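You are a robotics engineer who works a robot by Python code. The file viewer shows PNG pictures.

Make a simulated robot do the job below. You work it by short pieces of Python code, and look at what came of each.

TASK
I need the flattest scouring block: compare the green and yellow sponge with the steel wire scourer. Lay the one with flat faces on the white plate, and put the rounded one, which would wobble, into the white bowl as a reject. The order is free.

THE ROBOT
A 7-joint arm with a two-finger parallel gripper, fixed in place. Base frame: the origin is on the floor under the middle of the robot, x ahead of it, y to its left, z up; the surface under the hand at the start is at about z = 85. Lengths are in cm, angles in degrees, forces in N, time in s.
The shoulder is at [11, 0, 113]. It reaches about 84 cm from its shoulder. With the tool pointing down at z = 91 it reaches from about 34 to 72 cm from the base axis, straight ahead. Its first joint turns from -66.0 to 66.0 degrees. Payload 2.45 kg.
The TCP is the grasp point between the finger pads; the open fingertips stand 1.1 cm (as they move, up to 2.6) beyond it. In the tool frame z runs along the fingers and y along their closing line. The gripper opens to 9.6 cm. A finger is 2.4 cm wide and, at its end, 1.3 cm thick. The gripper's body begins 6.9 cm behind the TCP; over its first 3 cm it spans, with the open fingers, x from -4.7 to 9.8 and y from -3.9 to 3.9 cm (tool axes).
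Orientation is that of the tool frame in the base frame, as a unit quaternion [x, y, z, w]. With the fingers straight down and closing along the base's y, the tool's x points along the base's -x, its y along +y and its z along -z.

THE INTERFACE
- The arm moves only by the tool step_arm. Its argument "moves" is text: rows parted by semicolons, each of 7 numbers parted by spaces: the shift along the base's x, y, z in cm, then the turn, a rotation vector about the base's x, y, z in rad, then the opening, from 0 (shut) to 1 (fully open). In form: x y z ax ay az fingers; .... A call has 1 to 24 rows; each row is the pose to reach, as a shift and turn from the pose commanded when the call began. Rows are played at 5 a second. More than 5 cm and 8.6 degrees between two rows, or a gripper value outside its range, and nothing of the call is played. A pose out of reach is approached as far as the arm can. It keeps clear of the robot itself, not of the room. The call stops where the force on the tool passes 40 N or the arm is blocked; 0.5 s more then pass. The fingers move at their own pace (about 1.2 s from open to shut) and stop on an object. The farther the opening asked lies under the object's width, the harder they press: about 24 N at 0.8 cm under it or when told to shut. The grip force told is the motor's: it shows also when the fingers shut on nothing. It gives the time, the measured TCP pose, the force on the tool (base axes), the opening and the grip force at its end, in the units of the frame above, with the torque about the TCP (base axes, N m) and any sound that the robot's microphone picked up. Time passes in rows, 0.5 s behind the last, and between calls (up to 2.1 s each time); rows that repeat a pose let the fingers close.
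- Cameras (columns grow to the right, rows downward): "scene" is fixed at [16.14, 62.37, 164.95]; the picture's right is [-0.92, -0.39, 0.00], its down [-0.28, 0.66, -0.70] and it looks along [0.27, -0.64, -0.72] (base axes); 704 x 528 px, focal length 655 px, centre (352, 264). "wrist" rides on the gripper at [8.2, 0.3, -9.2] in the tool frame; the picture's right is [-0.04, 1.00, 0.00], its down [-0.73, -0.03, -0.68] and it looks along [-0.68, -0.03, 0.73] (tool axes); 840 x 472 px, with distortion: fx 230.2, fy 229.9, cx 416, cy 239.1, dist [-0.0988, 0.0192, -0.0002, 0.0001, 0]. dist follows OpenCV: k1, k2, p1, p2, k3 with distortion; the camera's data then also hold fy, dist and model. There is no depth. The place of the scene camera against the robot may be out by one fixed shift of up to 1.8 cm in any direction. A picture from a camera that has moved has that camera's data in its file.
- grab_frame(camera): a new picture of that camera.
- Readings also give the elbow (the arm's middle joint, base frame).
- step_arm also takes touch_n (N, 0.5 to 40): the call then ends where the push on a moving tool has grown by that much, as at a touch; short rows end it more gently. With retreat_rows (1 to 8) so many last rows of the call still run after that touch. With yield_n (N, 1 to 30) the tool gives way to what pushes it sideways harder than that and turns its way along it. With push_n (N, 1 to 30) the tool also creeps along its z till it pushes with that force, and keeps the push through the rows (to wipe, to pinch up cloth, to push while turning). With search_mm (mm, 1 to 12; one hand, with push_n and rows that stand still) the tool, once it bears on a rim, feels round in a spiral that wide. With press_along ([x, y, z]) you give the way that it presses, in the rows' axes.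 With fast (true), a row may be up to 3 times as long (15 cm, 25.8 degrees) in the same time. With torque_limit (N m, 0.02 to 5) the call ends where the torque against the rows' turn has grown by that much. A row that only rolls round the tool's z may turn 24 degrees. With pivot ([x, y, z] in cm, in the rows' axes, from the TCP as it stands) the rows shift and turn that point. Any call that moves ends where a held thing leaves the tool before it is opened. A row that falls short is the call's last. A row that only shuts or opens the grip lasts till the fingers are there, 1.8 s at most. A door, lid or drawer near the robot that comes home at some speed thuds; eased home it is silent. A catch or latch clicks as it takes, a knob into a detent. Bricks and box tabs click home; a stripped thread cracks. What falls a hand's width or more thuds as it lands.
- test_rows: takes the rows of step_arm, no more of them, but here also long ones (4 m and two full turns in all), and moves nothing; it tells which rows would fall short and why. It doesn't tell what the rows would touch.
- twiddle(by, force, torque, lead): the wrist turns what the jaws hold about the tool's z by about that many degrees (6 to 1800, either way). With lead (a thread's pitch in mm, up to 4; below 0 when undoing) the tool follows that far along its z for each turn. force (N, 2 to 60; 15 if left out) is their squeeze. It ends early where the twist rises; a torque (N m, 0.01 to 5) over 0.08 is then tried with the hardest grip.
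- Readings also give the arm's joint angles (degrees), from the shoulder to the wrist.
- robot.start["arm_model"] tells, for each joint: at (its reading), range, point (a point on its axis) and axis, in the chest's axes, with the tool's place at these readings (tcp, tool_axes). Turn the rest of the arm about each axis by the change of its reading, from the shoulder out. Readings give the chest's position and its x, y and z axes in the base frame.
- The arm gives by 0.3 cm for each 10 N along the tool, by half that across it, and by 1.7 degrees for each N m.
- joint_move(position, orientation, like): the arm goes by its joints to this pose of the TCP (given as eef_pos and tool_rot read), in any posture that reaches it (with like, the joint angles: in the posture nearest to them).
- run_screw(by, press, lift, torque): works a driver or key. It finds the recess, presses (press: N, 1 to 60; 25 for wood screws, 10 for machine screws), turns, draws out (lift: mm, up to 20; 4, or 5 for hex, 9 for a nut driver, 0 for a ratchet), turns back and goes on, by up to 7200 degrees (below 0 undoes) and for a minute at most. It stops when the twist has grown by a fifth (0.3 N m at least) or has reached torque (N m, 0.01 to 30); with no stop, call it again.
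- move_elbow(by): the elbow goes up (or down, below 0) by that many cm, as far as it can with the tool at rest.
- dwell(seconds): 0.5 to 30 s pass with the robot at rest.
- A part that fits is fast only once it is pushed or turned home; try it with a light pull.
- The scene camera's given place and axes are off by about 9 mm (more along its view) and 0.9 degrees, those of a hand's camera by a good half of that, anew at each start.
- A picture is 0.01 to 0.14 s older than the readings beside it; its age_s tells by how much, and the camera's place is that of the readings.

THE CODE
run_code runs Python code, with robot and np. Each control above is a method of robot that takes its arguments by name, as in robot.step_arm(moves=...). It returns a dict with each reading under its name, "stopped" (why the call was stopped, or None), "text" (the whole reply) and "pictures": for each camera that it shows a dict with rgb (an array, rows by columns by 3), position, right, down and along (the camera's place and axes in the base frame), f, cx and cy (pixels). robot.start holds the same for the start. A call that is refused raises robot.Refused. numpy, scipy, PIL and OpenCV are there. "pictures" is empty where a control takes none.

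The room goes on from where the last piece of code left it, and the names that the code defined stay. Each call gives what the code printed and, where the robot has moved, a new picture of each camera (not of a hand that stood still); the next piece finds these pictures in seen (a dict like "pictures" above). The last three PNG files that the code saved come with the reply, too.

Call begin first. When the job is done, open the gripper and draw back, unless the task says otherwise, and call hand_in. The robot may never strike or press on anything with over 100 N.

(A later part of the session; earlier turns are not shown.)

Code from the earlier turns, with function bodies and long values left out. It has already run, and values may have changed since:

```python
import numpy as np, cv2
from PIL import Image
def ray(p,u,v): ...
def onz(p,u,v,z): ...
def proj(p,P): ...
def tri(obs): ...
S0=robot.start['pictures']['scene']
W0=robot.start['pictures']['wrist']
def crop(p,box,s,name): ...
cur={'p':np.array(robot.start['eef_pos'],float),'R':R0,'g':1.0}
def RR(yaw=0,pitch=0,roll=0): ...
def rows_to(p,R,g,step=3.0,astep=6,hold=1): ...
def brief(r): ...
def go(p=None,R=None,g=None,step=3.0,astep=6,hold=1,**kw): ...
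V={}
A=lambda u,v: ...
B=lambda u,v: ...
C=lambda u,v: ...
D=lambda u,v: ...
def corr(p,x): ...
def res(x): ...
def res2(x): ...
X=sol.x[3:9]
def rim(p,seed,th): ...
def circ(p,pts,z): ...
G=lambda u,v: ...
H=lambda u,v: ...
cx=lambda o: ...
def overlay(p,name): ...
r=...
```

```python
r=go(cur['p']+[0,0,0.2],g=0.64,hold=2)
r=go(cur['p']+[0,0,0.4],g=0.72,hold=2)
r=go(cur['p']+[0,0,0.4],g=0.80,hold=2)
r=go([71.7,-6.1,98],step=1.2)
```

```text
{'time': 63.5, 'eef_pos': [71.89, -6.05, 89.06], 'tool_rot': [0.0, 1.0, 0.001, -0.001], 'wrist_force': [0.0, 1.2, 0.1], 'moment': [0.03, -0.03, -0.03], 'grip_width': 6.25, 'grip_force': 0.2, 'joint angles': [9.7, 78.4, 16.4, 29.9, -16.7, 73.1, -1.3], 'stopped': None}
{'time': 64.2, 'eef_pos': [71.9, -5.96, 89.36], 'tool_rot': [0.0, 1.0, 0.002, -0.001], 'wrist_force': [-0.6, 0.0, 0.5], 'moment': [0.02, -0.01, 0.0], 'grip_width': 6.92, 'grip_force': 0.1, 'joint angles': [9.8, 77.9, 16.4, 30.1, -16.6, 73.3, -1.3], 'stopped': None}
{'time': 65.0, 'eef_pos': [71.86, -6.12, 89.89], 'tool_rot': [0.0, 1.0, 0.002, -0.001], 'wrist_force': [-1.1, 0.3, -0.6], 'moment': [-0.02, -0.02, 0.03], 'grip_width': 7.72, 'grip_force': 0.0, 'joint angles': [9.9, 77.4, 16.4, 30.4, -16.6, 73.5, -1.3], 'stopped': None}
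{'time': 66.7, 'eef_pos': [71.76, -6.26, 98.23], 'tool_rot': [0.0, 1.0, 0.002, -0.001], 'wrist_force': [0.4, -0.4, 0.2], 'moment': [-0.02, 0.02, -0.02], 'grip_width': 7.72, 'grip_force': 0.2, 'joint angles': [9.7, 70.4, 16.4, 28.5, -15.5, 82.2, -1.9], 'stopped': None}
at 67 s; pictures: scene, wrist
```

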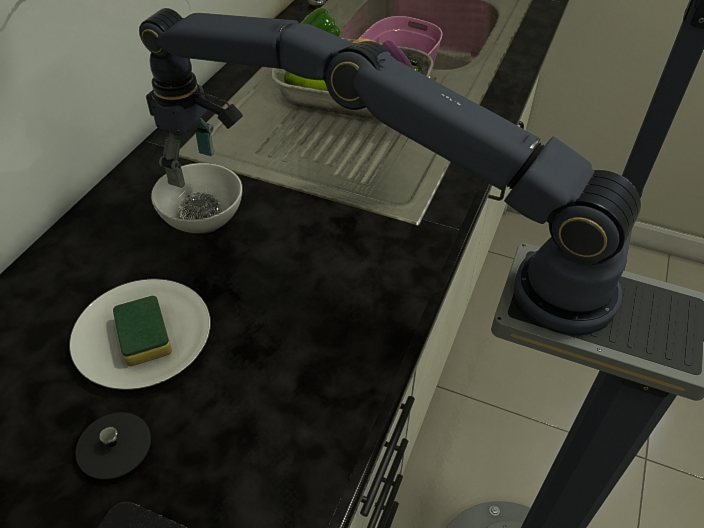

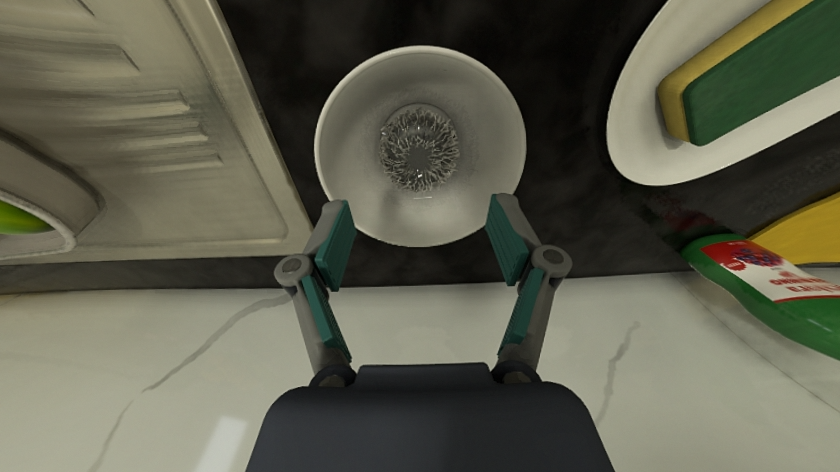

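```python
r=go([64,-7,106],g=1.0,step=2.5)
r=go([47.04,-10.65,115.3],step=3)
robot.dwell(seconds=2)
s=robot.grab_frame(camera='scene')['pictures']['scene'];w=robot.grab_frame(camera='wrist')['pictures']['wrist']
Image.fromarray(np.hstack([S0['rgb'],s['rgb']])).save('a.png')
Image.fromarray(np.vstack([W0['rgb'],w['rgb']])).save('b.png')
```

```text
{'time': 68.2, 'eef_pos': [64.06, -6.98, 106.14], 'tool_rot': [0.0, 1.0, 0.002, 0.0], 'wrist_force': [-0.3, 0.1, 0.6], 'moment': [0.01, -0.01, -0.02], 'grip_width': 9.61, 'grip_force': 0.0, 'joint angles': [16.9, 44.8, 17.8, 64.2, -12.9, 72.9, -0.2], 'stopped': None}
{'time': 70.2, 'eef_pos': [47.06, -10.69, 115.55], 'tool_rot': [0.0, 1.0, 0.002, -0.001], 'wrist_force': [1.3, 0.0, -0.8], 'moment': [-0.02, 0.02, 0.0], 'grip_width': 9.61, 'grip_force': 0.0, 'joint angles': [32.1, 10.9, 18.0, 98.5, -3.4, 71.2, -13.2], 'stopped': None}
at 72 s; pictures: scene, wrist, a.png, b.png
```

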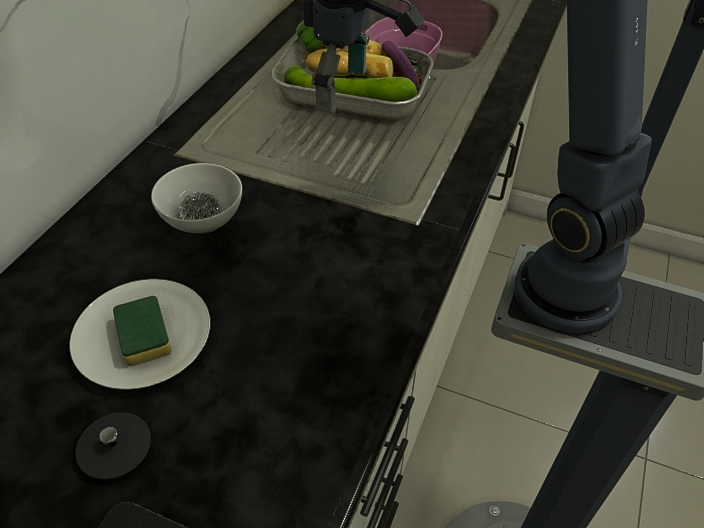

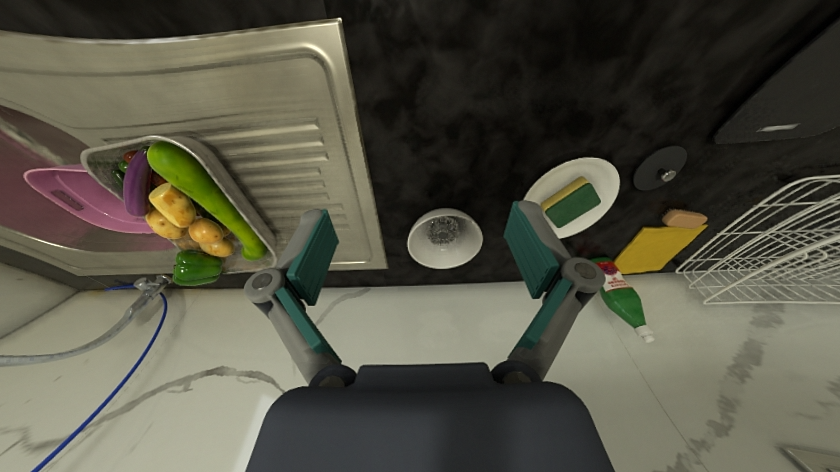

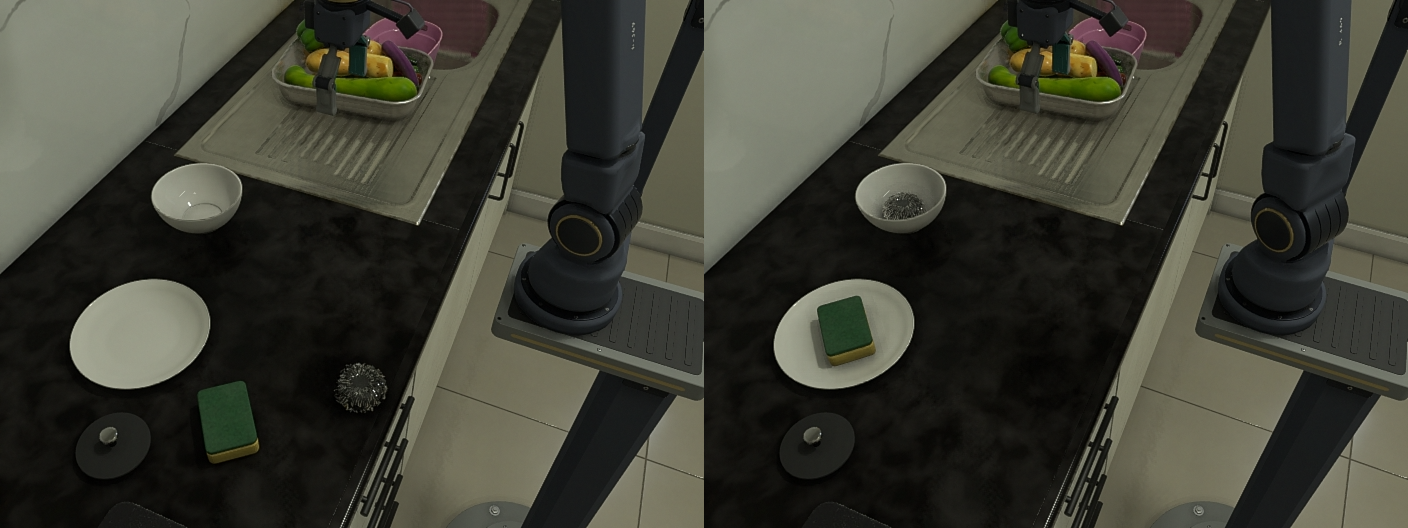

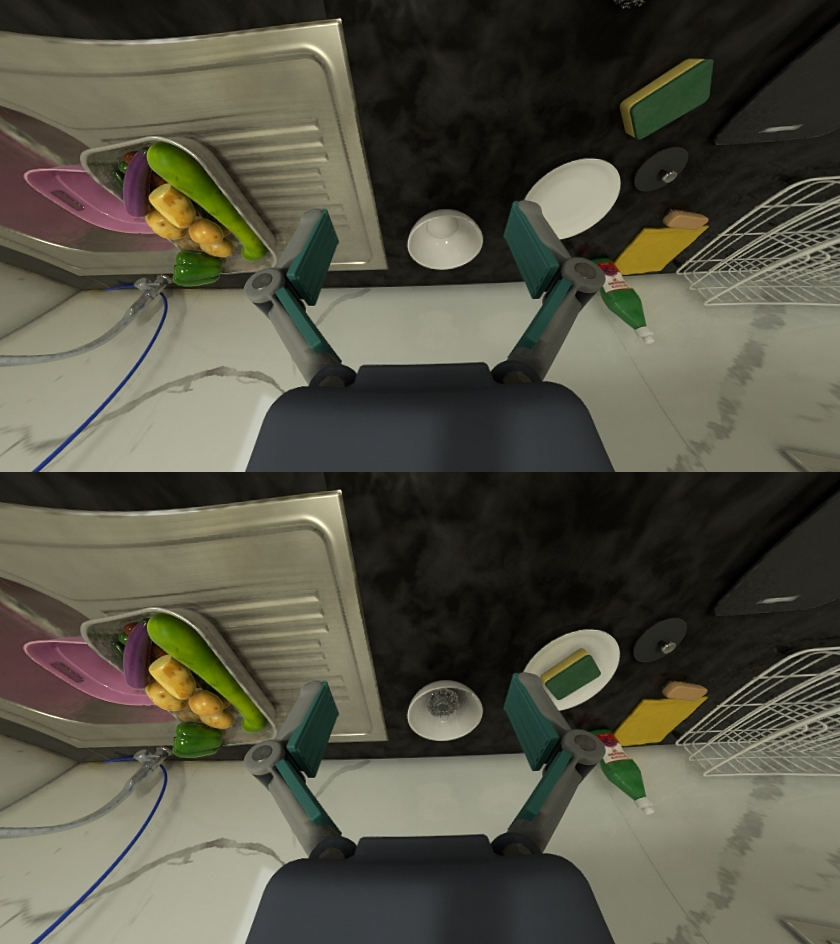

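Request:
hand_in()

```text
Handed in.
```

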